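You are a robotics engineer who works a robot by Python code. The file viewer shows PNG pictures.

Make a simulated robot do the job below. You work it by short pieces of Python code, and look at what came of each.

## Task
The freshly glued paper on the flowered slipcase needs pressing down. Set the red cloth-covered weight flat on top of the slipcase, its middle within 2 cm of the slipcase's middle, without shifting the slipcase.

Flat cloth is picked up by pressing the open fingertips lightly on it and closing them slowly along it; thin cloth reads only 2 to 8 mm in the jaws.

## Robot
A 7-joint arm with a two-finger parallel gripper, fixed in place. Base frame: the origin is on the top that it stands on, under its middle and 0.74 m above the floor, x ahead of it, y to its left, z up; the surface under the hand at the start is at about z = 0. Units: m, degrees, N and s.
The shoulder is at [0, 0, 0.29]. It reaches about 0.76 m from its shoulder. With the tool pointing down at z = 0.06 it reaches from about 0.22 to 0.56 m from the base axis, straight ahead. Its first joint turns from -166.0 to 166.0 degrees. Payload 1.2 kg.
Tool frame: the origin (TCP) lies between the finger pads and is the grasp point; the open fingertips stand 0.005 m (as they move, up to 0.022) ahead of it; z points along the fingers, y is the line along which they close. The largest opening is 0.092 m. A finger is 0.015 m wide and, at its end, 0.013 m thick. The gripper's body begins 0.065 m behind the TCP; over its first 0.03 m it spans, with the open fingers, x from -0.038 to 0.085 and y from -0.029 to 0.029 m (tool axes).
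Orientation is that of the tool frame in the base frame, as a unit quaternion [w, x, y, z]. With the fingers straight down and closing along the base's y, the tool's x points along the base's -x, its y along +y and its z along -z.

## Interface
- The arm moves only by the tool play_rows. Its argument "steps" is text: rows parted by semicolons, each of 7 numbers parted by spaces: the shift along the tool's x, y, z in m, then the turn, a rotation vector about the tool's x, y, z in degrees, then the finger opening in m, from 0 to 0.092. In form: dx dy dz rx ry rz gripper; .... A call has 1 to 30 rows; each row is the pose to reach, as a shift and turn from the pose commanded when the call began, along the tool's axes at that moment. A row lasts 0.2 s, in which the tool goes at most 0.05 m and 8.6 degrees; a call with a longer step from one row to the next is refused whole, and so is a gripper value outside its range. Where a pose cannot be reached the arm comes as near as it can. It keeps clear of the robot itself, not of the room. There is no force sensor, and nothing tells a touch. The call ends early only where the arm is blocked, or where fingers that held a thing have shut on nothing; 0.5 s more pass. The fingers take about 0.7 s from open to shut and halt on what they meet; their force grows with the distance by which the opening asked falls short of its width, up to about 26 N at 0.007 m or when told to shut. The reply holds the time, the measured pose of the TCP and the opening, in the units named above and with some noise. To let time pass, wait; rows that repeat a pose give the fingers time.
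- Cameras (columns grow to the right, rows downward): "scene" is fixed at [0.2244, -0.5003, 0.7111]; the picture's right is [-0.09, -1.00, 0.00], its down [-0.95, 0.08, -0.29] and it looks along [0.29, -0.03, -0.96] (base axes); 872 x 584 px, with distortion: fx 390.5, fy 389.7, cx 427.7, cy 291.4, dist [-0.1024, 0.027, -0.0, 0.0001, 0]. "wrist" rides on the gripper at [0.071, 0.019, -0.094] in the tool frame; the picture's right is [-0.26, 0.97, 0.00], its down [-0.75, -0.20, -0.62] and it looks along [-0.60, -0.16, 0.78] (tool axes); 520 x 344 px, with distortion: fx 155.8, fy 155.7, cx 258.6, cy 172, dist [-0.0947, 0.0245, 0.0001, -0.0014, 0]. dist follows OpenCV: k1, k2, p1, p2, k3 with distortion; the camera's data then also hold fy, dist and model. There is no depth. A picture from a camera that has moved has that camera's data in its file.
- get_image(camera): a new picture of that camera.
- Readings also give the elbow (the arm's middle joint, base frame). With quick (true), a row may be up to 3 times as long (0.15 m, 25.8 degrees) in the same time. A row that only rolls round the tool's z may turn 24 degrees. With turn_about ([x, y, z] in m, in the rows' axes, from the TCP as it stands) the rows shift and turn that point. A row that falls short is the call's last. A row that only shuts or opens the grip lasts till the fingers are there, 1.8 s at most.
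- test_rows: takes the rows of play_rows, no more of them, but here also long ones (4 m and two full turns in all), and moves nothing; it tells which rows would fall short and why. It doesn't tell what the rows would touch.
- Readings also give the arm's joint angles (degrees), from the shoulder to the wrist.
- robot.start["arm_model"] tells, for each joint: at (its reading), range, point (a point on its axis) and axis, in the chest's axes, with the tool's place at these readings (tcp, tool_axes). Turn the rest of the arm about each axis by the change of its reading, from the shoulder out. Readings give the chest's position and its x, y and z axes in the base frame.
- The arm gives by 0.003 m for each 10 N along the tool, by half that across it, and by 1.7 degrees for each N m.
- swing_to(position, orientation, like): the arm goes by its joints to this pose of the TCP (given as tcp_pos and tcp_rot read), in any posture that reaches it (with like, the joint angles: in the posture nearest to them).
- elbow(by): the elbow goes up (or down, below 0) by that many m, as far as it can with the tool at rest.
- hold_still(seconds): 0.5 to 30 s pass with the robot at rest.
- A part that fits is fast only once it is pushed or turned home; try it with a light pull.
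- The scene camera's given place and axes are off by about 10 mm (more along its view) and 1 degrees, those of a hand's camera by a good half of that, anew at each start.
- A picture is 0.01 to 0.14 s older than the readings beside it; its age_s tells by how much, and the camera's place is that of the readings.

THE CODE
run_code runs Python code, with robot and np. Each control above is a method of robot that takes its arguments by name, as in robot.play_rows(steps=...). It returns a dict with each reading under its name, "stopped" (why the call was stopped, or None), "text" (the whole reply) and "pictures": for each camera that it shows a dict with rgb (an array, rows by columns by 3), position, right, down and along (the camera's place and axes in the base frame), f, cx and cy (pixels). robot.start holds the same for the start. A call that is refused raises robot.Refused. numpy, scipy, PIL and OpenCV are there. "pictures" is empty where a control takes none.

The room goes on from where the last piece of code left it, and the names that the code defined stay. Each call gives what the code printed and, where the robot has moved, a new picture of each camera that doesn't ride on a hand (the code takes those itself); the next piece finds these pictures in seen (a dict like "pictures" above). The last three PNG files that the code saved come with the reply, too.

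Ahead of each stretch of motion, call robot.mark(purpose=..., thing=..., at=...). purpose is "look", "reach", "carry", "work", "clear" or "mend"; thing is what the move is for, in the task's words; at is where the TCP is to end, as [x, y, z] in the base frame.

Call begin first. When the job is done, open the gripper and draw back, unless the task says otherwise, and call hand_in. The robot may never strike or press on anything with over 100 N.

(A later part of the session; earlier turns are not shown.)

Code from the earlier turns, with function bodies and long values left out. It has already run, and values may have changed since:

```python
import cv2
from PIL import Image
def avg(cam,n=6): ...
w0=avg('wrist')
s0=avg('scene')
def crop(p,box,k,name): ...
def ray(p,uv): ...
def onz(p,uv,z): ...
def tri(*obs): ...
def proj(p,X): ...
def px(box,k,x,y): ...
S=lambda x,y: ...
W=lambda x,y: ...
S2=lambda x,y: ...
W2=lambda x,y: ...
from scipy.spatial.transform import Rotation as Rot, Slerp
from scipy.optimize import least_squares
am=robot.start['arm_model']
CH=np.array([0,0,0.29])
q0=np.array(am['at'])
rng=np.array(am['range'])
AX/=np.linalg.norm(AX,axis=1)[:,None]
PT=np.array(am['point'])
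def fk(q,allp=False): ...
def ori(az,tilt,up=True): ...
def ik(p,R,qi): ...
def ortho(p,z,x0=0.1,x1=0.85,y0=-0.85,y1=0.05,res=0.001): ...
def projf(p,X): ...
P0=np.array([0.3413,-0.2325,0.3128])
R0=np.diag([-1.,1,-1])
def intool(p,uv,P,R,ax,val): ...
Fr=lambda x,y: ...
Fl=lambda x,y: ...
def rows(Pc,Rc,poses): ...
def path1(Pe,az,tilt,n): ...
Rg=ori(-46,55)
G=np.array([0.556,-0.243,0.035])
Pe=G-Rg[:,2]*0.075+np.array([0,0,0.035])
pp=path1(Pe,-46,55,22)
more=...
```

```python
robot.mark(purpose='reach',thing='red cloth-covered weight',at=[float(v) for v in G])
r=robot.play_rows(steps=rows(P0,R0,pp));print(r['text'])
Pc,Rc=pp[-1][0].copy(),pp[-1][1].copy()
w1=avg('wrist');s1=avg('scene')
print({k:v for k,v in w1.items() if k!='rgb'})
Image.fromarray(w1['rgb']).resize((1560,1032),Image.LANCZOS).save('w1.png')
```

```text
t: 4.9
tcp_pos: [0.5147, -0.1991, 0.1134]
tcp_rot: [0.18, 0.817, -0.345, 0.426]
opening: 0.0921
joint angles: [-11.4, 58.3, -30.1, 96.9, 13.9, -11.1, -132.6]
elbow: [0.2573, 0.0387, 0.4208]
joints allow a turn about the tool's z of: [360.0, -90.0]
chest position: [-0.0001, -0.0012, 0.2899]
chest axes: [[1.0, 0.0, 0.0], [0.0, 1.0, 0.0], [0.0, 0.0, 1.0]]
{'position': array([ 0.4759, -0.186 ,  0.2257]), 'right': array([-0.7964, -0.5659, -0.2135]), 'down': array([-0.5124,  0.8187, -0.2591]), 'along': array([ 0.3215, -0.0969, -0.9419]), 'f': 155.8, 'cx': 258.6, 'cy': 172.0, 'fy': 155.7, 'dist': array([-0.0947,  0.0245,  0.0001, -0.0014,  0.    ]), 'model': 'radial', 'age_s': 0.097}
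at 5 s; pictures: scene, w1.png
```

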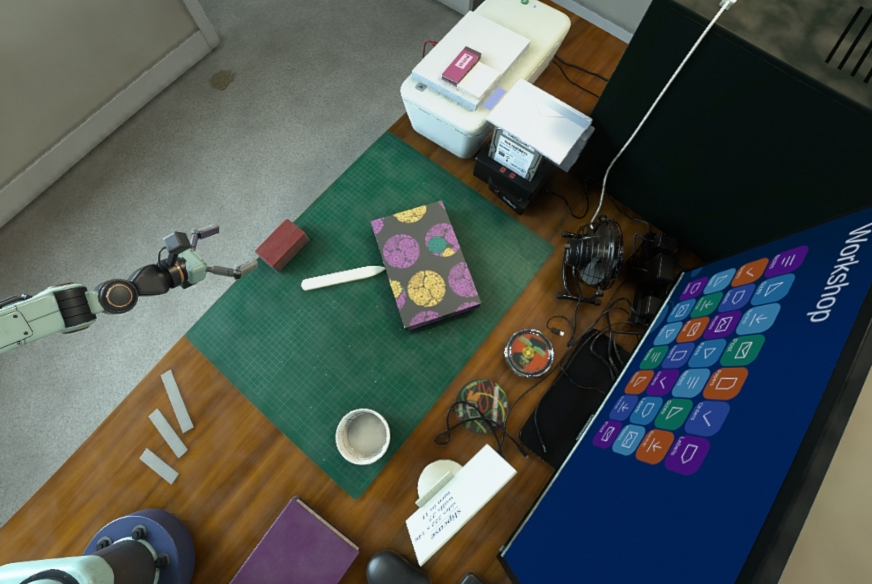

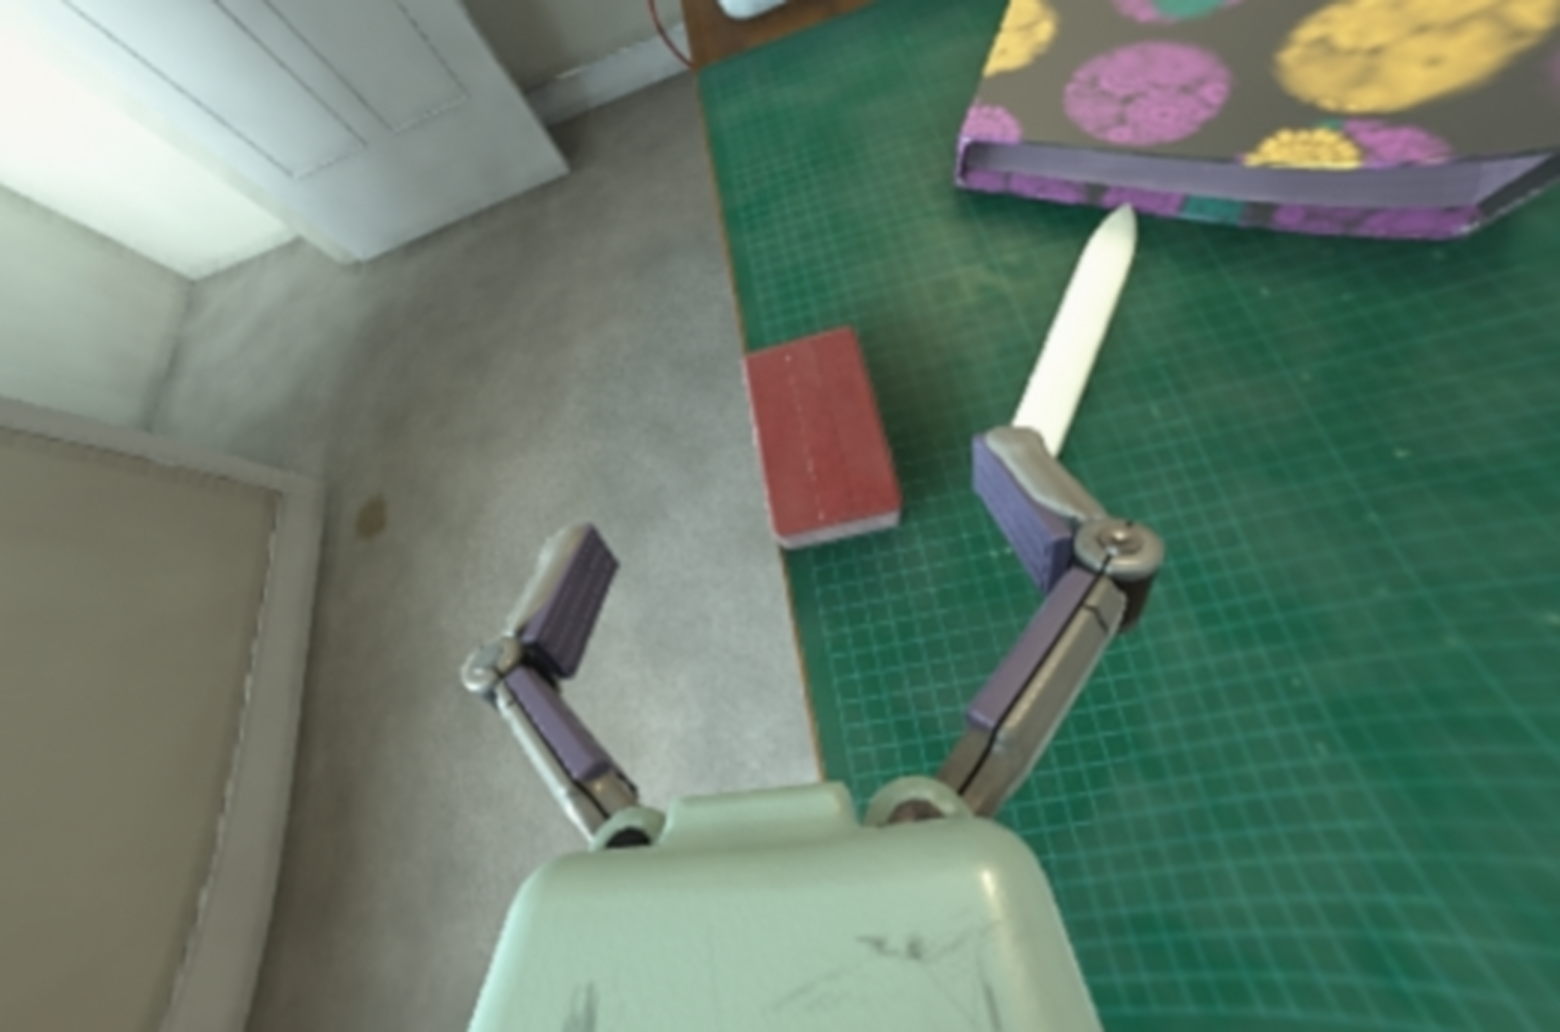

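```python
crop(w1,(235,98,325,193),12,'c1.png')
crop(w1,(305,0,520,100),7,'c2.png')
crop(s1,(150,205,320,300),9,'c3.png')
```

```text
at 5 s; pictures: c1.png, c2.png, c3.png
```

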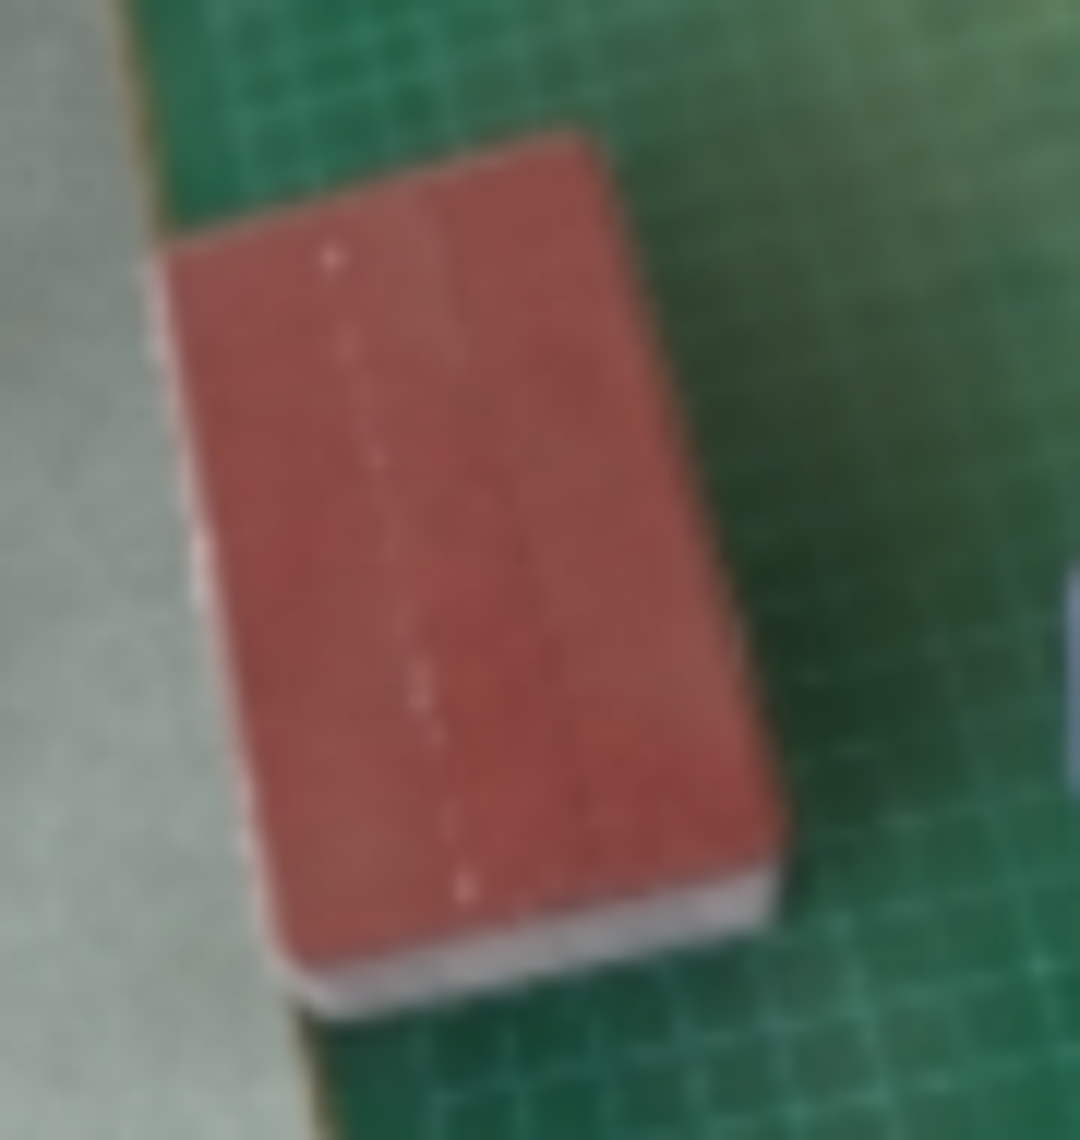

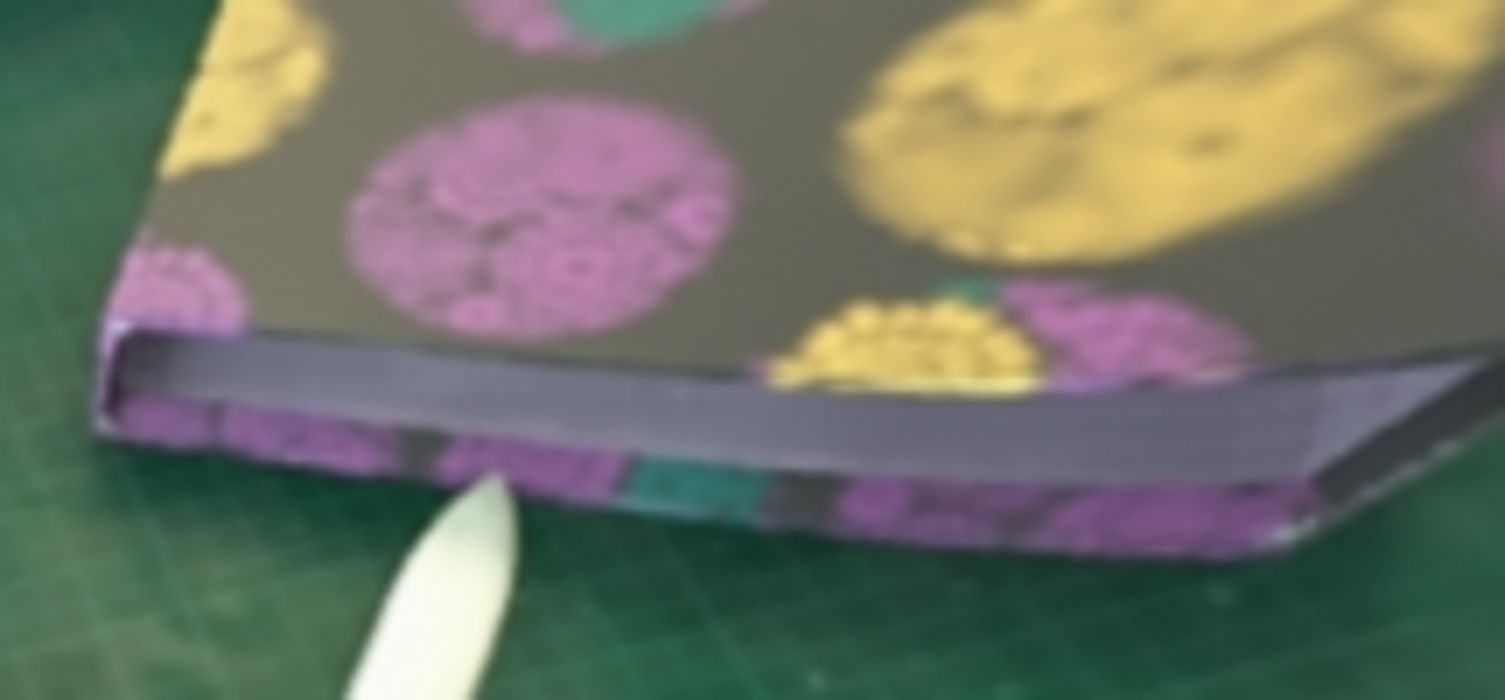

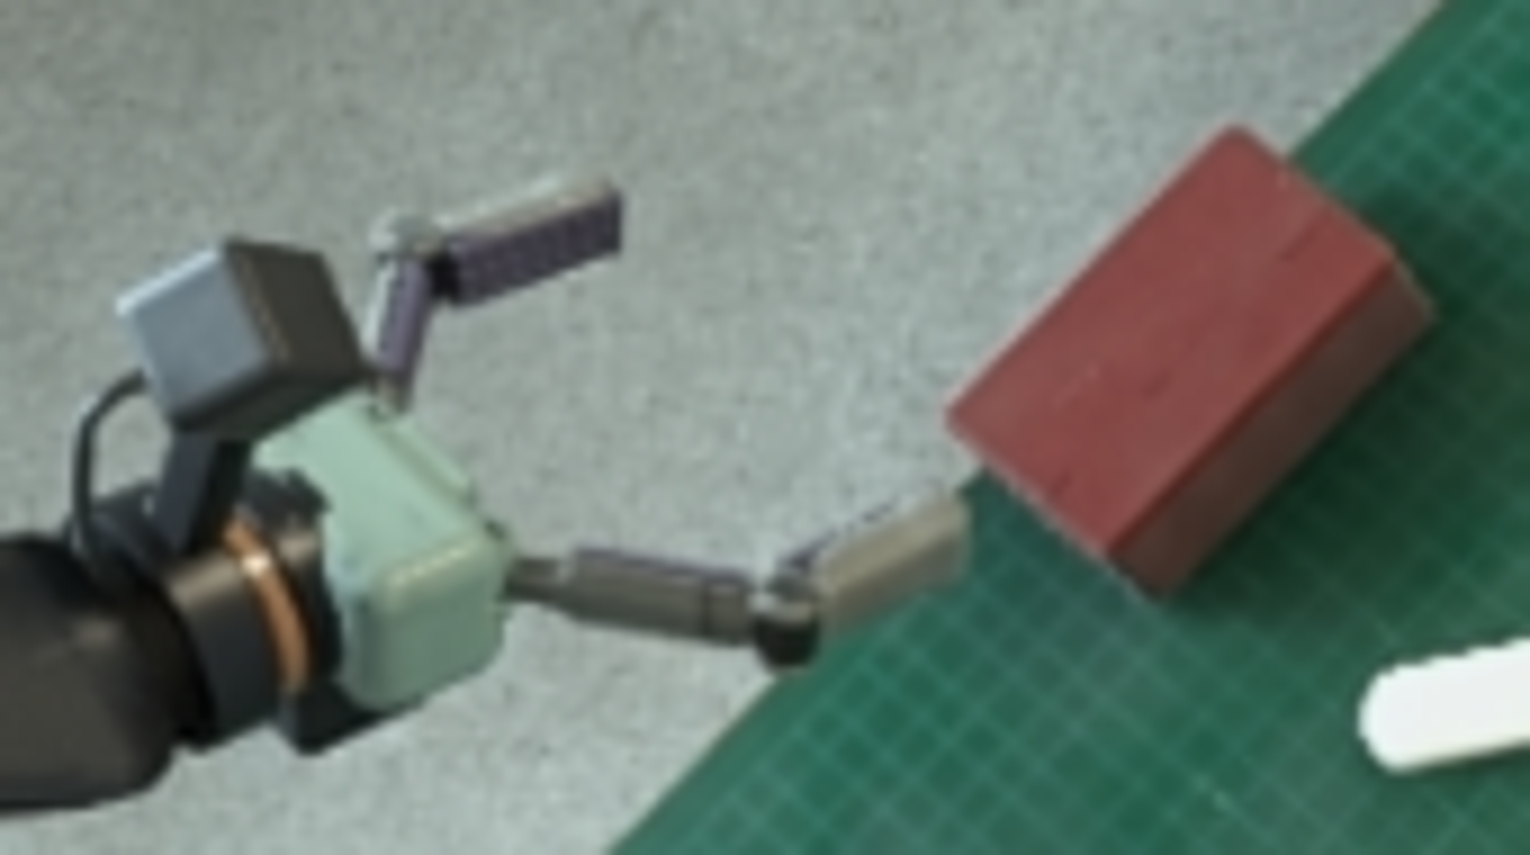

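```python
from PIL import ImageDraw
def sheet(items,name,h=12,k=16,cols=4):
    n=len(items);T=2*h*k
    out=Image.new('RGB',(cols*T,((n+cols-1)//cols)*T))
    for i,(p,(u,v),lab) in enumerate(items):
        M=np.array([[1/k,0,u-(T/2-.5)/k],[0,1/k,v-(T/2-.5)/k]])
        t=Image.fromarray(cv2.warpAffine(p['rgb'],M,(T,T),flags=cv2.INTER_CUBIC|cv2.WARP_INVERSE_MAP))
        d=ImageDraw.Draw(t);d.ellipse((T/2-3,T/2-3,T/2+3,T/2+3),outline='cyan');d.text((4,4),f'{lab} {u:.1f},{v:.1f}',fill='yellow');d.rectangle((0,0,T-1,T-1),outline='black')
        out.paste(t,((i%cols)*T,(i//cols)*T))
    out.save(name)
sheet([(s0,(186,334),'mat1'),(s0,(556,248),'mat2'),(s0,(388,131),'mat3'),(s0,(357,499),'mat4'),
(w0,(336,89),'mat1'),(w0,(123,183),'mat2'),(w0,(233,220),'mat3'),(w1,(232,23),'mat3'),
(s0,(165,372),'strip1'),(w0,(353,53),'strip1'),(s0,(153,412),'strip2'),(w0,(365,8),'strip2')],'c1.png')
```

```text
at 5 s; pictures: c1.png
```

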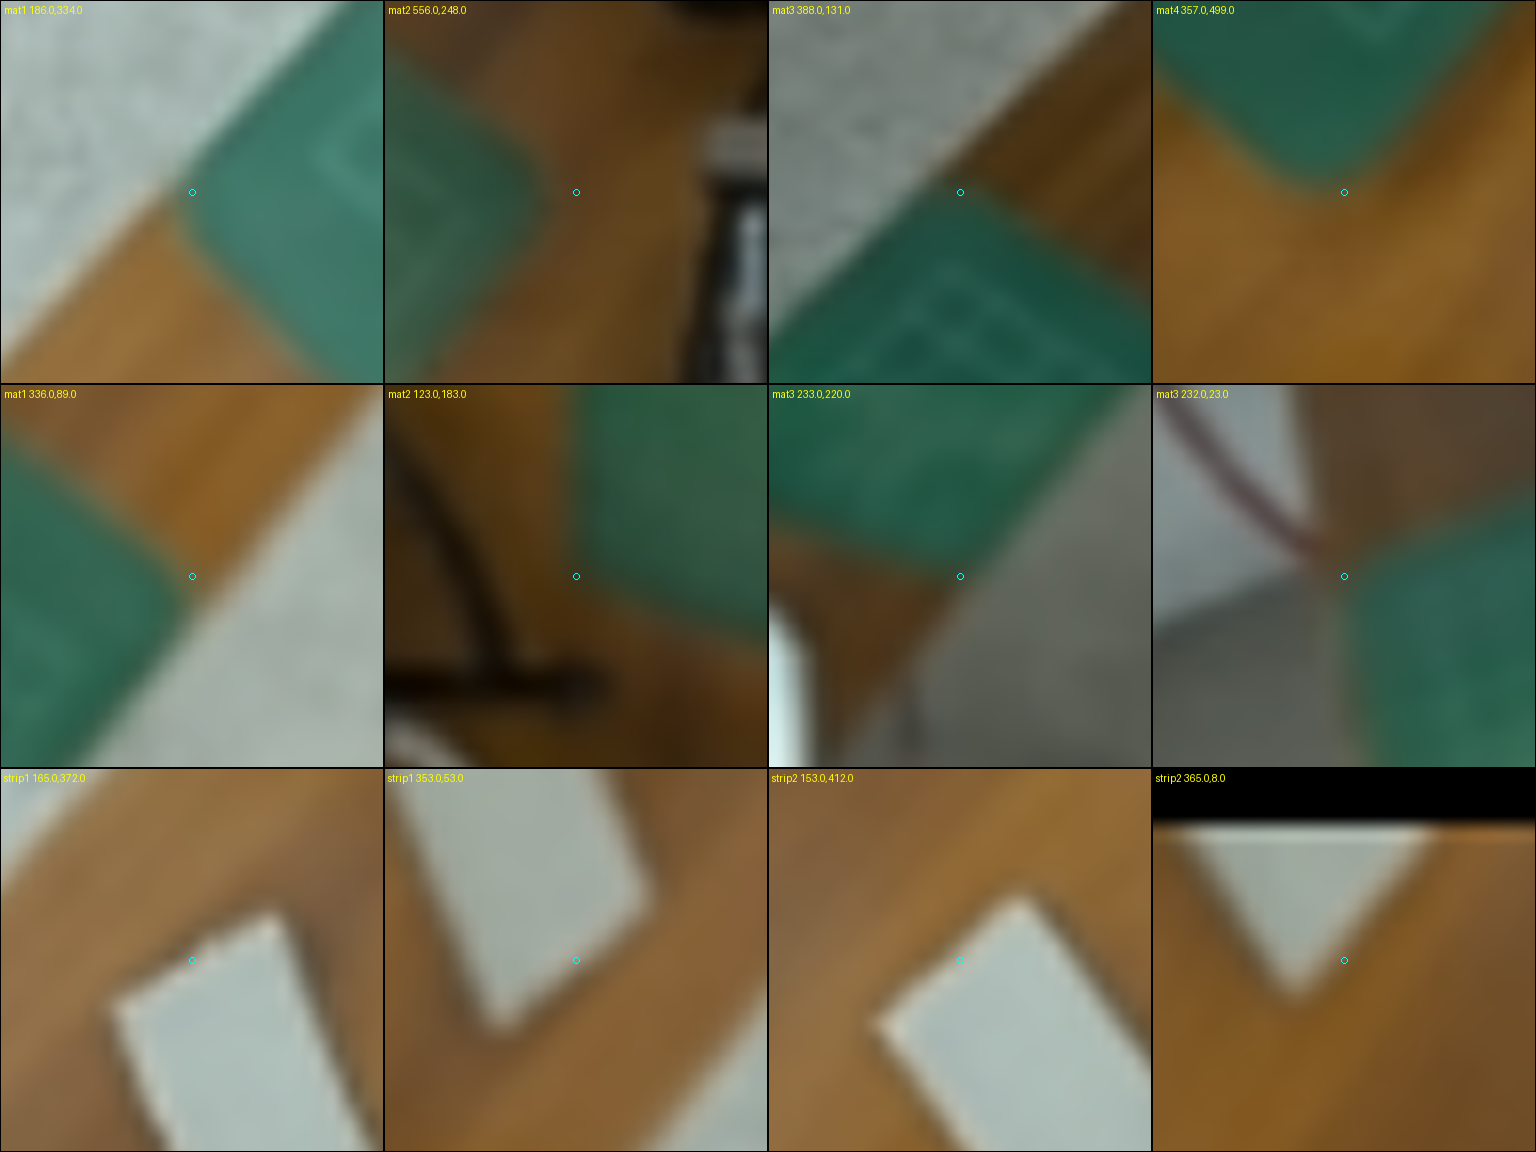

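```python
W3=lambda x,y:px((235,98),12,x,y);W4=lambda x,y:px((305,0),7,x,y);S3=lambda x,y:px((150,205),9,x,y);S4=lambda x,y:px((0,190),5,x,y)
def Rcam(p):
    U,_,V=np.linalg.svd(np.array([p['right'],p['down'],p['along']]).T);return U@V
Rm=R0.T@Rcam(w0);tm=R0.T@(w0['position']-P0);print('mount',tm)
def toolpose(p):
    R=Rcam(p)@Rm.T;return p['position']-R@tm,R
P1,R1=toolpose(w1);print(P1,Pc,np.degrees(Rot.from_matrix(R1@Rc.T).as_rotvec()))
def corr(p,d):
    q=dict(p);R=Rcam(p);q['position']=p['position']+R@d[:3];R=R@Rot.from_rotvec(d[3:]).as_matrix();q['right'],q['down'],q['along']=R.T;return q
def bx(b,i,j,z):
    c,s_=np.cos(b[2]),np.sin(b[2]);return np.array([b[0]+c*i*b[3]/2-s_*j*b[4]/2,b[1]+s_*i*b[3]/2+c*j*b[4]/2,z])
init=dict(ds=np.zeros(6),dw=np.zeros(6),mat=[.46,-.41,-.8,.6,.45,.002],wt=[.552,-.247,-.8,.087,.052,.035],sc=[.492,-.516,.23,.222,.146,.032],
 st=[.33,-.025,.32,-.01,.26,0.],fl=[.43,-.51,.5,-.46,.42,-.5,.51,-.46],tip=[.49,-.44,.005],fg=[.009,.056,-.038,.047,.004,.007],stain=[1.2,0,-.74])
keys=list(init);sz=np.cumsum([0]+[len(init[k]) for k in keys]);x0=np.concatenate([init[k] for k in keys])
un=lambda x:{k:x[sz[i]:sz[i+1]] for i,k in enumerate(keys)}
def obs(v):
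    s_,a,b=corr(s0,v['ds']),corr(w0,v['dw']),corr(w1,v['dw']);O=[]
    def add(n,X,*l):
        for c,uv,sg in l:O.append((n,(projf(c,X)[0]-uv),sg))
    m,t,c=v['mat'],v['wt'],v['sc'];zm=m[5]
    add('m1',bx(m,-1,1,zm),(s_,(184.2,334.6),.5),(a,(336.3,90.2),.5))
    add('m2',bx(m,1,-1,zm),(s_,(555.3,247.3),.5),(a,(122.3,183.8),.5))
    add('m3',bx(m,1,1,zm),(s_,(387.2,129.6),.5),(a,(232.9,220.3),.5),(b,(231.8,22.5),.5))
    add('m4',bx(m,-1,-1,zm),(s_,(355.8,500.3),.5))
    add('A',bx(t,1,1,t[5]),(s_,S(568,216),.5),(a,W(520,875),.6),(b,W3(145,250),.6))
    add('B',bx(t,1,-1,t[5]),(s_,S(790,400),.5),(a,W(225,730),.6),(b,W3(597,115),.6))
    add('C',bx(t,-1,-1,t[5]),(s_,S(400,805),.5),(a,W(560,280),.7),(b,W3(800,865),.6))
    add('D',bx(t,-1,1,t[5]),(s_,S(172,618),.5),(a,W(878,440),.7),(b,W3(275,985),.6))
    add('Cb',bx(t,-1,-1,zm),(s_,S(468,870),.6),(a,W(540,180),.7),(b,W3(778,922),1))
    add('Bb',bx(t,1,-1,zm),(s_,S(842,477),.6))
    add('Db',bx(t,-1,1,zm),(b,W3(320,1028),1))
    add('TL',bx(c,1,1,c[5]),(s_,S2(143,255),.4),(a,W2(1045,775),.8),(b,W4(105,322),.6))
    add('TR',bx(c,1,-1,c[5]),(s_,S2(642,105),.4))
    add('BR',bx(c,-1,-1,c[5]),(s_,S2(918,828),.4),(a,W2(85,418),.6))
    add('BL',bx(c,-1,1,c[5]),(s_,S2(381,998),.4),(a,W2(478,155),.8))
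    add('TLb',bx(c,1,1,zm),(b,W4(93,437),.7),(a,W2(1058,705),1))
    add('BLb',bx(c,-1,1,zm),(b,W4(1270,556),1.5),(a,W2(527,108),.7),(s_,S2(390,1022),.8))
    add('BRb',bx(c,-1,-1,zm),(s_,S2(905,858),.8))
    st=v['st'].reshape(3,2)
    for i,(u1,u2) in enumerate([((170.4,368.5),(348,57.9)),((159.6,374.7),(358.2,49.3)),((156.8,407.3),(362,10.9))]):add('st',np.r_[st[i],0.0005],(s_,u1,.4),(a,u2,.4))
    fl=v['fl'].reshape(4,2)
    add('f0',np.r_[fl[0],c[5]],(s_,S2(515,708),.4),(b,W4(1075,120),1))
    add('f1',np.r_[fl[1],c[5]],(s_,S2(323,516),.4),(b,W4(582,268),.4))
    add('f2',np.r_[fl[2],c[5]],(s_,S2(502,780),.4),(b,W4(1207,143),.6),(a,W2(473,398),.5))
    add('f3',np.r_[fl[3],c[5]],(s_,S2(336,449),.4),(b,W4(495,233),.5))
    f=v['fg']
    for sg,uw,us in[(1,Fr(655,350),S3(785,592)),(-1,Fl(130,435),S3(402,228))]:
        k=np.array([f[0],sg*f[1],f[2]]);add('kn',P1+R1@k,(b,uw,1),(s_,us,1))
    add('kn0',P0+R0@np.array([f[0],-f[1],f[2]]),(s_,S4(1017,603),1.2))
    add('Ltip',P1+R1@np.array([f[5],-f[3],f[4]]),(b,Fl(415,78),1),(s_,S3(622,192),.7))
    add('Ltipf',P1+R1@np.array([-f[5],-f[3],f[4]]),(b,Fl(492,180),1.5),(s_,S3(622,250),.7))
    add('Rtip',P0+R0@np.array([f[5],f[3],f[4]]),(a,Fr(312,103),1),(s_,S4(685,683),1))
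    add('Rtipf',P0+R0@np.array([-f[5],f[3],f[4]]),(a,Fr(312,230),1.5))
    return O
def res(x):
    v=un(x);f=v['fg']
    return np.concatenate([o[1]/o[2] for o in obs(v)]+[v['ds']/[.008,.008,.014,.014,.014,.014],v['dw']/[.005,.005,.007,.008,.008,.008],[(v['mat'][5]-.002)/.001,(f[3]-.0465)/.001,(f[4]-.0045)/.001,(f[5]-.007)/.001,(f[0]-.009)/.002]])
sol=least_squares(res,x0,x_scale=.01,loss='soft_l1');v=un(sol.x);sd=un(np.sqrt(np.diag(np.linalg.pinv(sol.jac.T@sol.jac))))
for k in keys:print(k,v[k],'+-',sd[k])
print(sol.cost,[(o[0],o[1].round(1).tolist()) for o in obs(v)])
```

```text
mount [ 0.071   0.0187 -0.0939]
[ 0.5146 -0.1987  0.1137] [ 0.5133 -0.1988  0.113 ] [ 0.0998 -0.0486  0.2326]
code10:58: RuntimeWarning: invalid value encountered in sqrt
  sol=least_squares(res,x0,x_scale=.01,loss='soft_l1');v=un(sol.x);sd=un(np.sqrt(np.diag(np.linalg.pinv(sol.jac.T@sol.jac))))
ds [ 0.0027  0.0006 -0.0069 -0.0096  0.0053  0.0123] +- [0.0024 0.0022 0.0027 0.0025 0.0026 0.004 ]
dw [ 0.     -0.0006  0.0103  0.0003 -0.      0.0098] +- [0.0004 0.0007 0.0015 0.0021 0.0016 0.0041]
mat [ 0.4449 -0.4203 -0.7868  0.597   0.4465  0.0024] +- [0.001  0.0014 0.0041 0.0026 0.002  0.001 ]
wt [ 0.5516 -0.2498 -0.787   0.0913  0.0541  0.0316] +- [0.0008 0.0006 0.0074 0.001  0.0008 0.0014]
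sc [ 0.484  -0.5226  0.218   0.2211  0.1461  0.0336] +- [0.0013 0.0016 0.0049 0.0012 0.0009 0.0011]
st [ 0.3302 -0.0261  0.3197 -0.005   0.26   -0.0039] +- [0.0012 0.0014 0.0013 0.0015 0.0013 0.0016]
fl [ 0.4339 -0.5173  0.4932 -0.4713  0.4156 -0.5119  0.5123 -0.4761] +- [0.0014 0.0018 0.0012 0.0015 0.0013 0.0017 0.0013 0.0015]
tip [ 0.4905 -0.426   0.0077] +- [nan  0.  0.]
fg [ 0.0086  0.0557 -0.0356  0.0463  0.004   0.0072] +- [0.0009 0.0008 0.0012 0.0007 0.0008 0.0005]
stain [ 1.1826  0.0062 -0.8226] +- [0. 0. 0.]
17.114050786683812 [('m1', [0.1, 0.2]), ('m1', [0.3, 0.2]), ('m2', [0.2, -0.0]), ('m2', [0.3, -0.3]), ('m3', [0.1, 0.3]), ('m3', [0.8, 0.2]), ('m3', [0.1, -0.2]), ('m4', [0.0, -0.1]), ('A', [-0.1, -0.1]), ('A', [0.3, -0.6]), ('A', [0.1, -0.0]), ('B', [0.5, 0.1]), ('B', [0.1, 0.2]), ('B', [-0.5, 0.7]), ('C', [-0.3, 0.7]), ('C', [-0.5, 0.2]), ('C', [-0.3, -0.4]), ('D', [-0.2, -0.3]), ('D', [-0.4, 0.3]), ('D', [0.0, -0.5]), ('Cb', [-0.4, 0.4]), ('Cb', [-0.3, -0.1]), ('Cb', [0.6, 0.7]), ('Bb', [0.4, -0.1]), ('Db', [0.9, 0.3]), ('TL', [0.0, -0.1]), ('TL', [-0.2, 0.5]), ('TL', [0.3, -1.2]), ('TR', [-0.0, 0.3]), ('BR', [0.0, -0.3]), ('BR', [-0.0, 0.4]), ('BL', [-0.2, 0.2]), ('BL', [-1.2, 0.2]), ('TLb', [-0.4, 0.1]), ('TLb', [0.3, 0.5]), ('BLb', [0.8, 0.9]), ('BLb', [-0.3, -0.3]), ('BLb', [-0.5, 0.1]), ('BRb', [-0.3, -0.4]), ('st', [-0.1, -0.2]), ('st', [-0.1, -0.2]), ('st', [-0.1, 0.1]), ('st', [-0.1, 0.1]), ('st', [0.1, -0.1]), ('st', [0.1, -0.1]), ('f0', [0.2, 0.1]), ('f0', [-0.4, 0.4]), ('f1', [0.1, -0.0]), ('f1', [-0.0, 0.1]), ('f2', [0.1, -0.3]), ('f2', [0.2, 0.3]), ('f2', [0.0, -0.1]), ('f3', [-0.0, -0.0]), ('f3', [0.0, -0.0]), ('kn', [0.0, -0.2]), ('kn', [0.2, -0.5]), ('kn', [0.1, 0.7]), ('kn', [0.4, 0.1]), ('kn0', [0.2, 0.5]), ('Ltip', [0.2, -0.4]), ('Ltip',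 [0.1, 0.2]), ('Ltipf', [-0.4, 0.2]), ('Ltipf', [0.0, -0.1]), ('Rtip', [-0.1, -0.1]), ('Rtip', [-0.5, 0.1]), ('Rtipf', [0.2, -0.9])]
at 5 s; pictures: none, as the robot has not moved
```

```python
TILT=58;az=np.degrees(v['wt'][2]);hd=lambda a:np.array([np.cos(np.radians(a)),np.sin(np.radians(a)),0])
Rg=ori(az,TILT);G=np.r_[v['wt'][:2],0.026]-0.004*hd(az)
AZP=-50;Rp=ori(AZP,TILT);PL=np.r_[v['sc'][:2],G[2]+v['sc'][5]-v['mat'][5]]-0.005*hd(AZP)
def seg(Pa,Ra,Pb,Rb,n,ga,gb):
    sl=Slerp([0,1],Rot.from_matrix([Ra,Rb]));o=[]
    for i in range(1,n+1):
        u=i/n;s=u*u*(3-2*u);o.append((Pa+(Pb-Pa)*s,sl(s).as_matrix(),ga+(gb-ga)*s))
    return o
ap=seg(Pc,Rc,G,Rg,8,.080,.080)
t=robot.test_rows(steps=rows(Pc,Rc,ap+[(G+[0,0,.07],Rg,.08),(PL+[0,0,.04],Rp,.08),(PL-[0,0,.003],Rp,.08)]))['text'];print(t,G,PL)
if t=='every row is in reach':
    robot.mark(purpose='reach',thing='red cloth-covered weight',at=G.tolist())
    r=robot.play_rows(steps=rows(Pc,Rc,ap));print(r['text']);Pc,Rc=G.copy(),Rg.copy()
    w2=avg('wrist');s2=avg('scene');print(toolpose(w2)[0])
    def overlay(p,d,boxes,name,k=3,box=None):
        c=corr(p,d);box=box or (0,0,p['rgb'].shape[1],p['rgb'].shape[0])
        im=Image.fromarray(p['rgb']).crop(box).resize(((box[2]-box[0])*k,(box[3]-box[1])*k),Image.BICUBIC);D=ImageDraw.Draw(im)
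        for b,z in boxes:
            for i,j in[(1,1),(1,-1),(-1,-1),(-1,1),(0,0),(0,1),(0,-1)]:
                u=(projf(c,bx(b,i,j,z))[0]+.5-box[:2])*k;D.ellipse((u[0]-3,u[1]-3,u[0]+3,u[1]+3),outline='cyan')
        im.save(name)
    overlay(w2,v['dw'],[(v['wt'],v['wt'][5])],'w2.png');crop(s2,(190,195,340,300),8,'c1.png')
```

```text
every row is in reach [ 0.5488 -0.2469  0.026 ] [ 0.4808 -0.5188  0.0572]
t: 7.0
tcp_pos: [0.5499, -0.2464, 0.0257]
tcp_rot: [0.184, 0.808, -0.336, 0.449]
opening: 0.0801
joint angles: [-2.7, 78.7, -29.2, 75.7, 14.0, -13.5, -129.3]
elbow: [0.2925, -0.0019, 0.3208]
joints allow a turn about the tool's z of: [360.0, -100.0]
chest position: [-0.0001, -0.0012, 0.2899]
chest axes: [[1.0, 0.0, 0.0], [0.0, 1.0, 0.0], [0.0, 0.0, 1.0]]
[ 0.5496 -0.2473  0.0265]
at 7 s; pictures: scene, w2.png, c1.png
```

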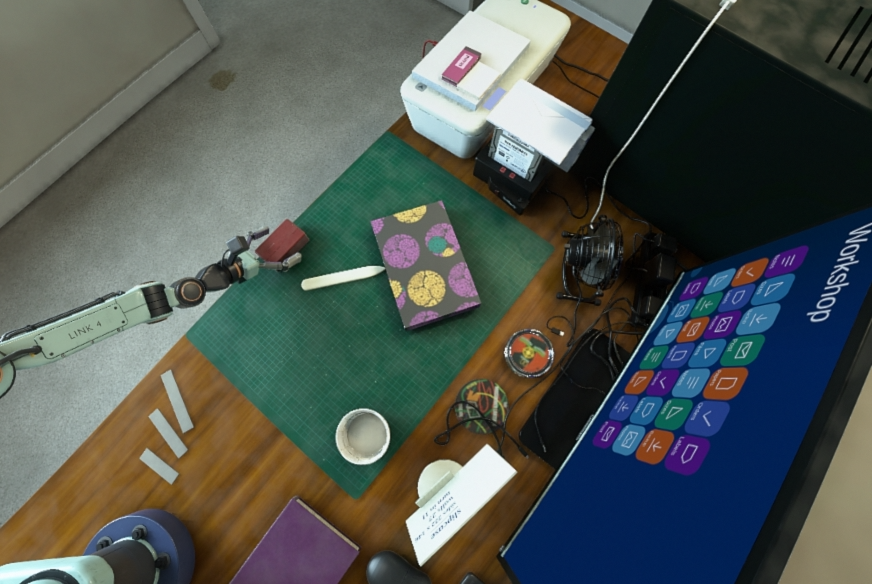

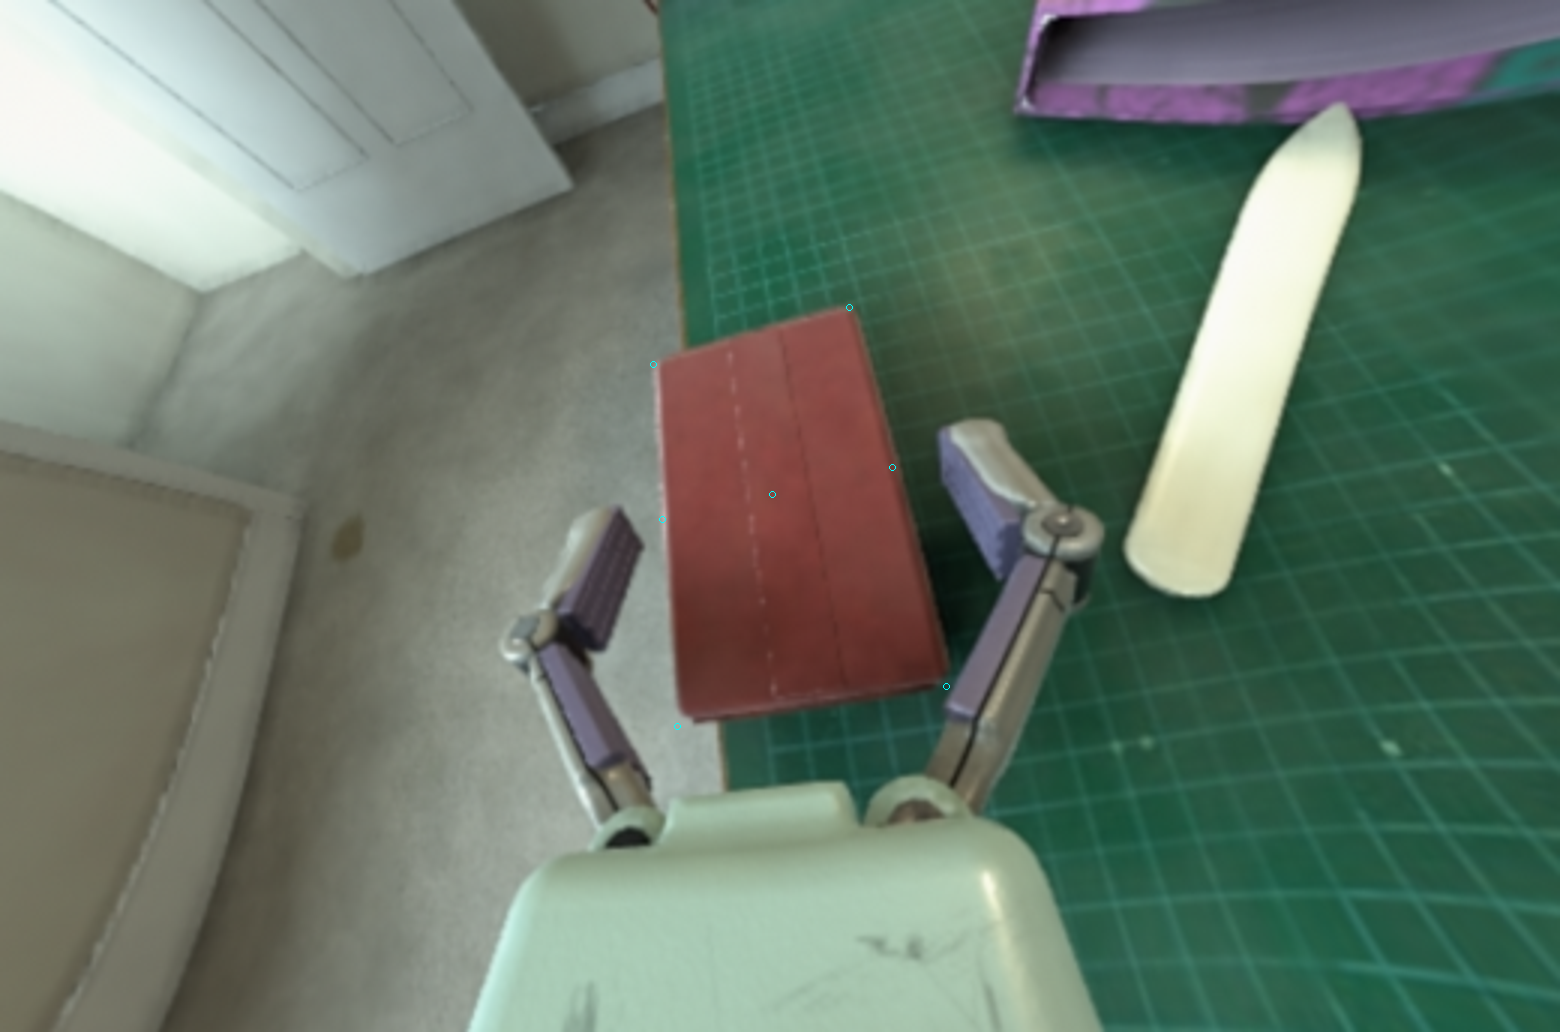

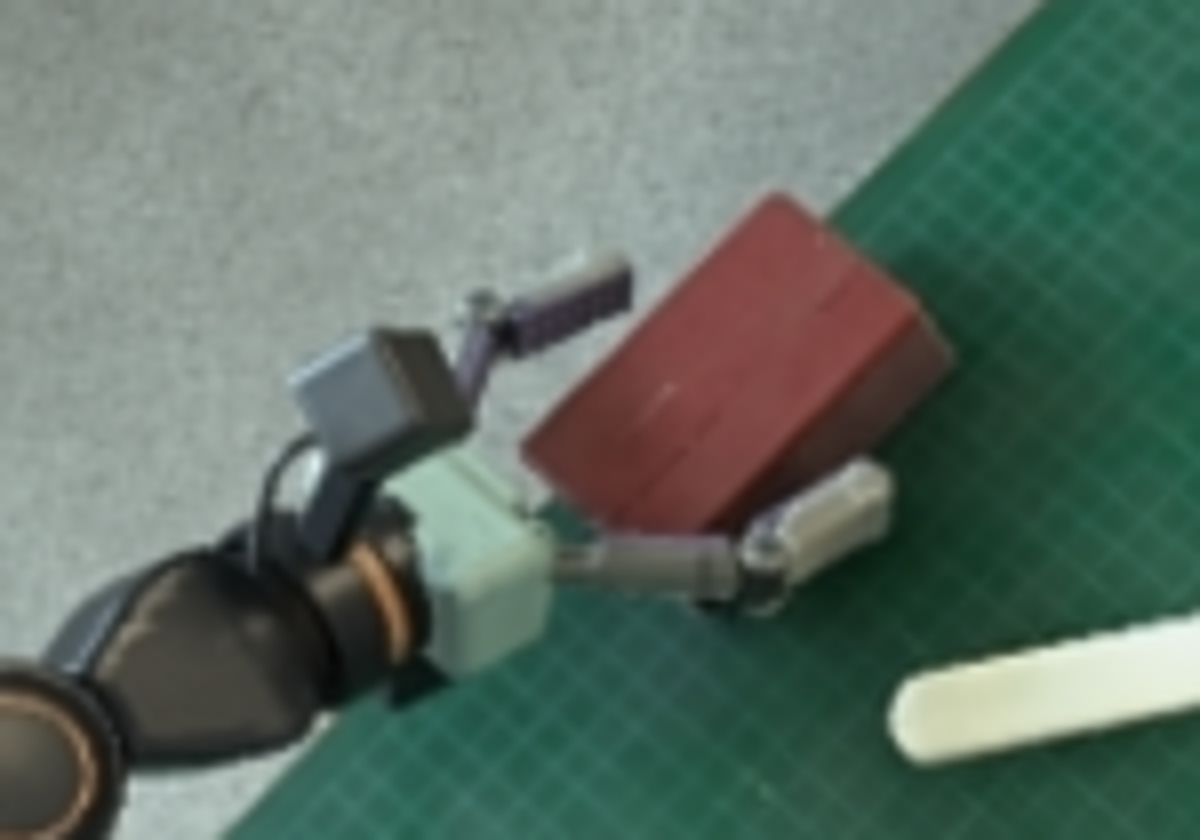

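```python
r=robot.play_rows(steps='0 0 0 0 0 0 0.04');print(r['text'])
w3=avg('wrist');print(toolpose(w3)[0])
overlay(w3,v['dw'],[(v['wt'],v['wt'][5])],'w3.png')
```

```text
t: 7.8
tcp_pos: [0.5495, -0.2466, 0.0259]
tcp_rot: [0.184, 0.808, -0.336, 0.449]
opening: 0.0552
joint angles: [-2.7, 78.6, -29.2, 75.8, 14.1, -13.5, -129.2]
elbow: [0.2895, -0.0044, 0.3212]
joints allow a turn about the tool's z of: [360.0, -100.0]
chest position: [-0.0001, -0.0012, 0.2899]
chest axes: [[1.0, 0.0, 0.0], [0.0, 1.0, 0.0], [0.0, 0.0, 1.0]]
[ 0.5492 -0.2475  0.0268]
at 8 s; pictures: scene, w3.png
```

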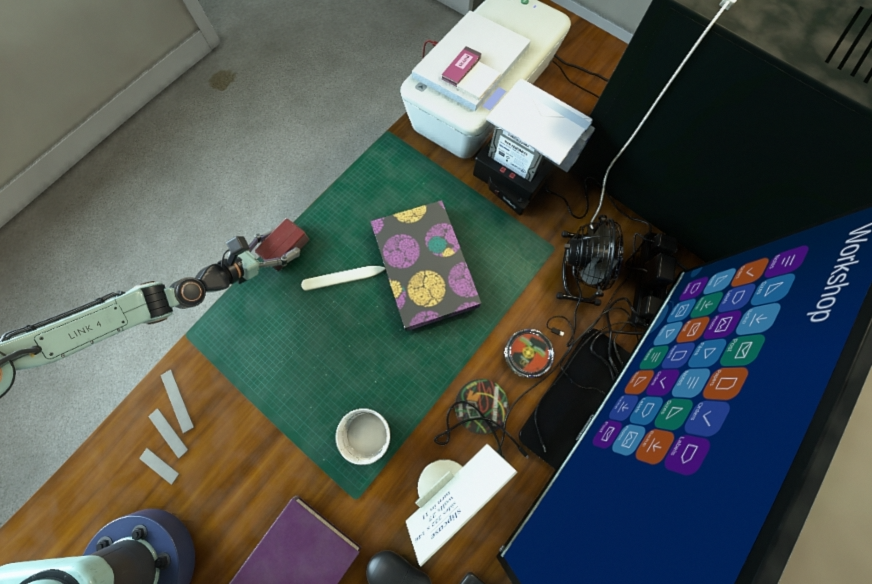

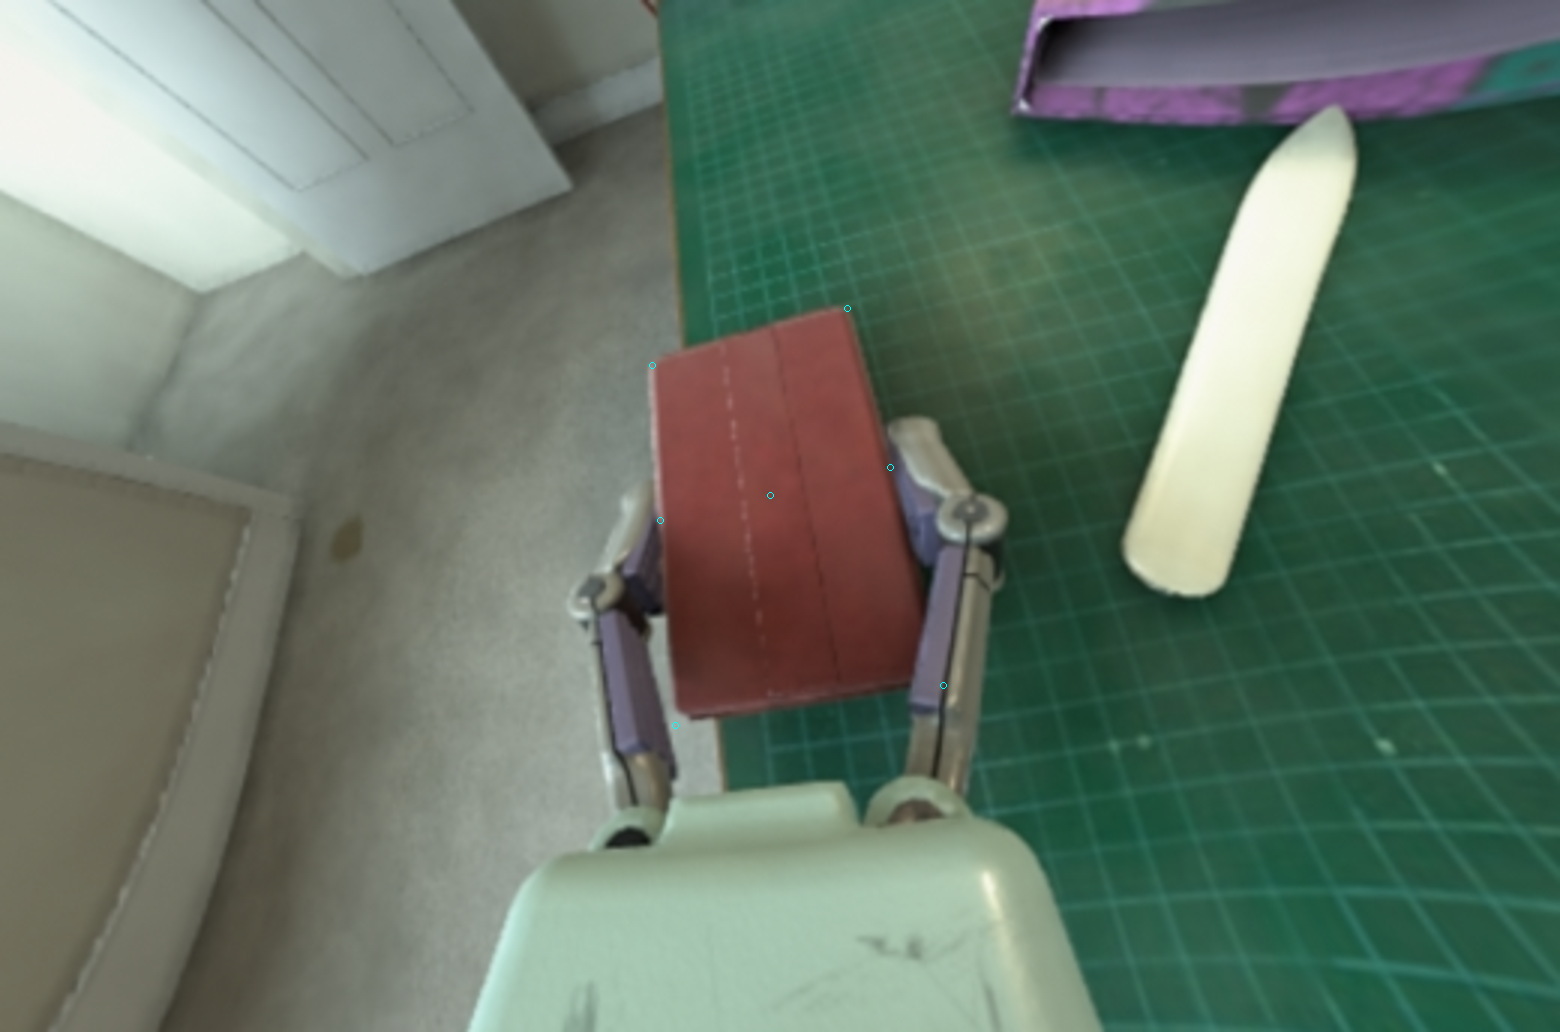

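```python
robot.mark(purpose='carry',thing='red cloth-covered weight',at=PL.tolist())
dirn=(PL-G)*[1,1,0];dirn/=np.linalg.norm(dirn)
lf=[(G+dirn*a+[0,0,h],Rg,.04) for a,h in[(0,.004),(0,.014),(.003,.030),(.010,.047),(.019,.060),(.026,.066)]]
r=robot.play_rows(steps=rows(Pc,Rc,lf));print(r['text']);Pc=lf[-1][0].copy()
w4=avg('wrist');Pm,Rmm=toolpose(w4);print(Pm,Pc,np.degrees(Rot.from_matrix(Rc.T@Rmm).as_rotvec()))
Image.fromarray(w4['rgb']).resize((1560,1032),Image.BICUBIC).save('w4.png')
```

```text
t: 9.5
tcp_pos: [0.5413, -0.2716, 0.0914]
tcp_rot: [0.183, 0.809, -0.335, 0.447]
opening: 0.0552
joint angles: [-0.9, 68.2, -32.2, 82.3, 7.8, -13.0, -135.7]
elbow: [0.2785, -0.0085, 0.3713]
joints allow a turn about the tool's z of: [360.0, -100.0]
chest position: [-0.0001, -0.0012, 0.2899]
chest axes: [[1.0, 0.0, -0.0002], [0.0, 1.0, 0.0001], [0.0002, -0.0001, 1.0]]
[ 0.5408 -0.2731  0.0907] [ 0.5425 -0.2722  0.092 ] [ 0.4499 -0.2094  0.1727]
at 9 s; pictures: scene, w4.png
```

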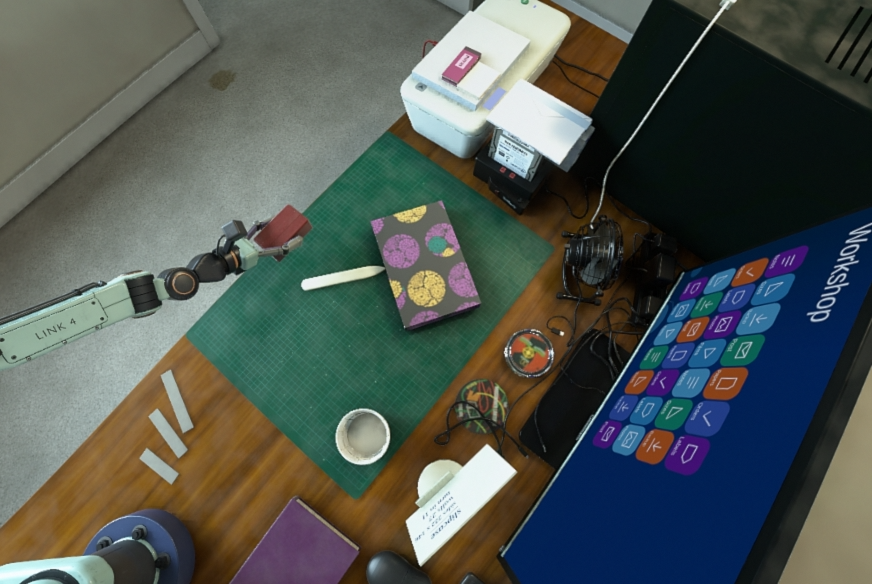

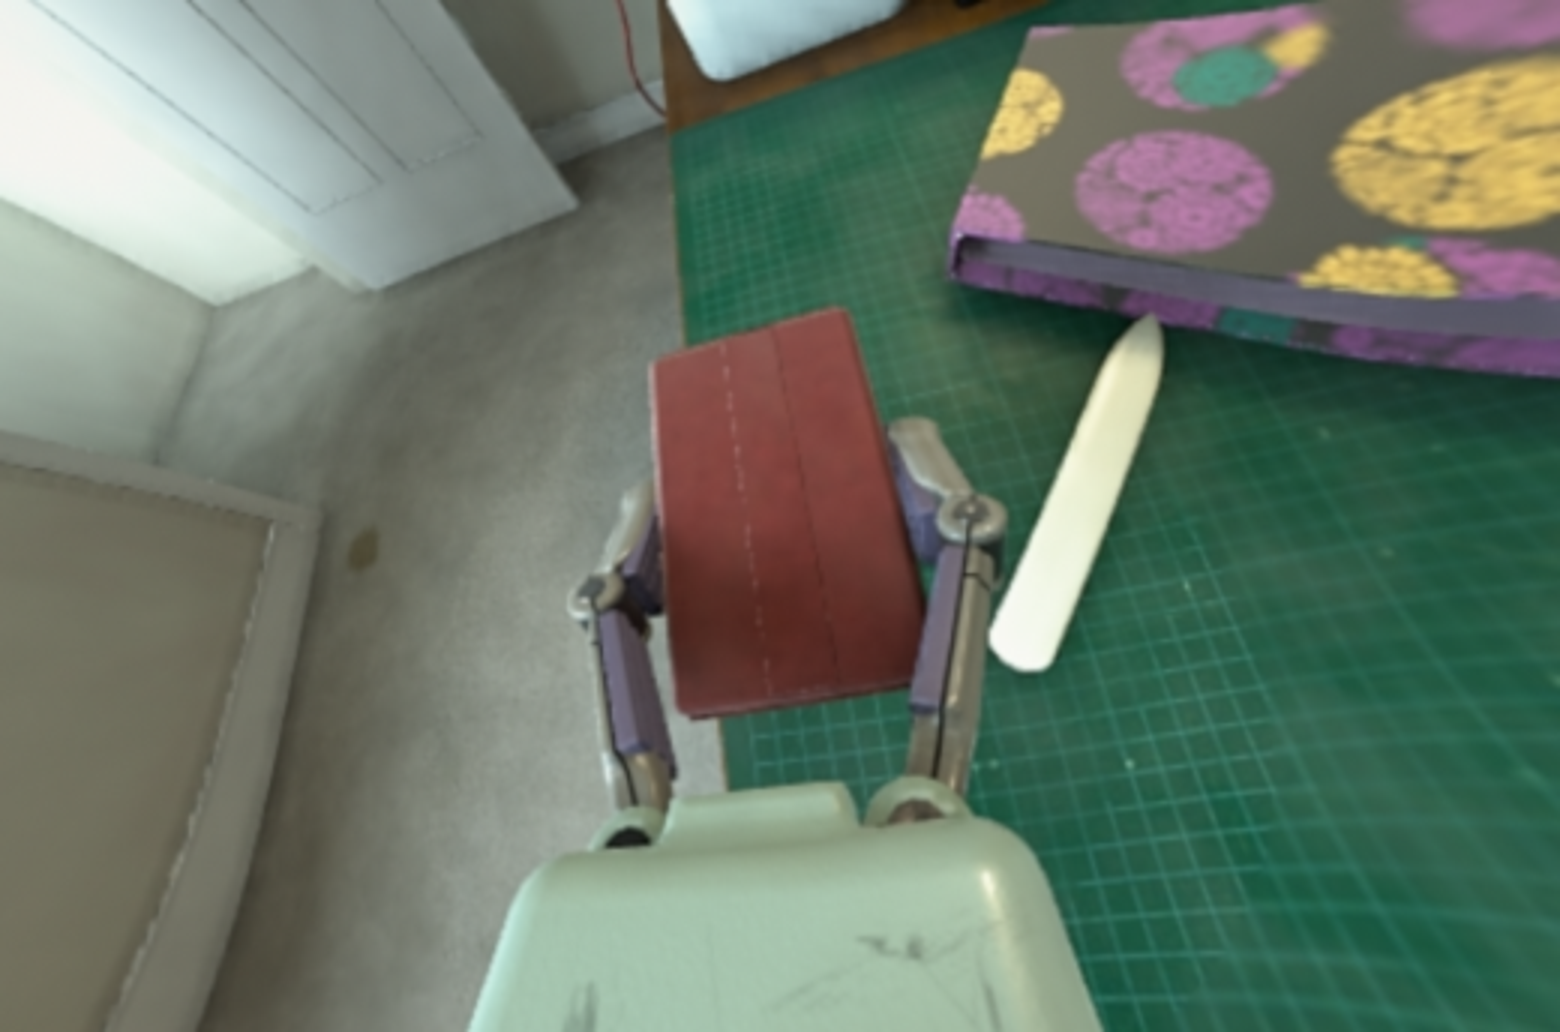

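```python
H=PL+[0,0,.016]
n=14;cp=seg(Pc,Rc,H,Rp,n,.04,.04)
zs=[.095,.099,.102,.104,.105,.105,.104,.102,.099,.095,.090,.083,.077,H[2]]
cp=[(np.r_[p[:2],z],R,g) for (p,R,g),z in zip(cp,zs)]
t=robot.test_rows(steps=rows(Pc,Rc,cp+[(PL-[0,0,.003],Rp,.04)]))['text'];print(t)
if t=='every row is in reach':
    robot.mark(purpose='carry',thing='red cloth-covered weight',at=PL.tolist())
    r=robot.play_rows(steps=rows(Pc,Rc,cp));print(r['text']);Pc,Rc=H.copy(),Rp.copy()
    w5=avg('wrist');s5=avg('scene');Pm,Rmm=toolpose(w5);print(Pm,Pc,np.degrees(Rot.from_matrix(Rc.T@Rmm).as_rotvec()))
    overlay(w5,v['dw'],[(v['sc'],v['sc'][5])],'w5.png');overlay(s5,v['ds'],[(v['sc'],v['sc'][5])],'c1.png',7,(340,185,510,345))
```

```text
every row is in reach
t: 13.2
tcp_pos: [0.4811, -0.5171, 0.0726]
tcp_rot: [0.207, 0.792, -0.371, 0.439]
opening: 0.0552
joint angles: [36.5, 88.6, -39.6, 33.6, -11.3, 0.6, -140.0]
elbow: [0.2245, -0.1899, 0.272]
joints allow a turn about the tool's z of: [360.0, -130.0]
chest position: [-0.0001, -0.0012, 0.2899]
chest axes: [[1.0, 0.0, -0.0002], [0.0, 1.0, 0.0002], [0.0002, -0.0002, 1.0]]
[ 0.4817 -0.5178  0.075 ] [ 0.4808 -0.5188  0.0732] [-0.0925  0.0423  0.0965]
at 13 s; pictures: scene, w5.png, c1.png
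```

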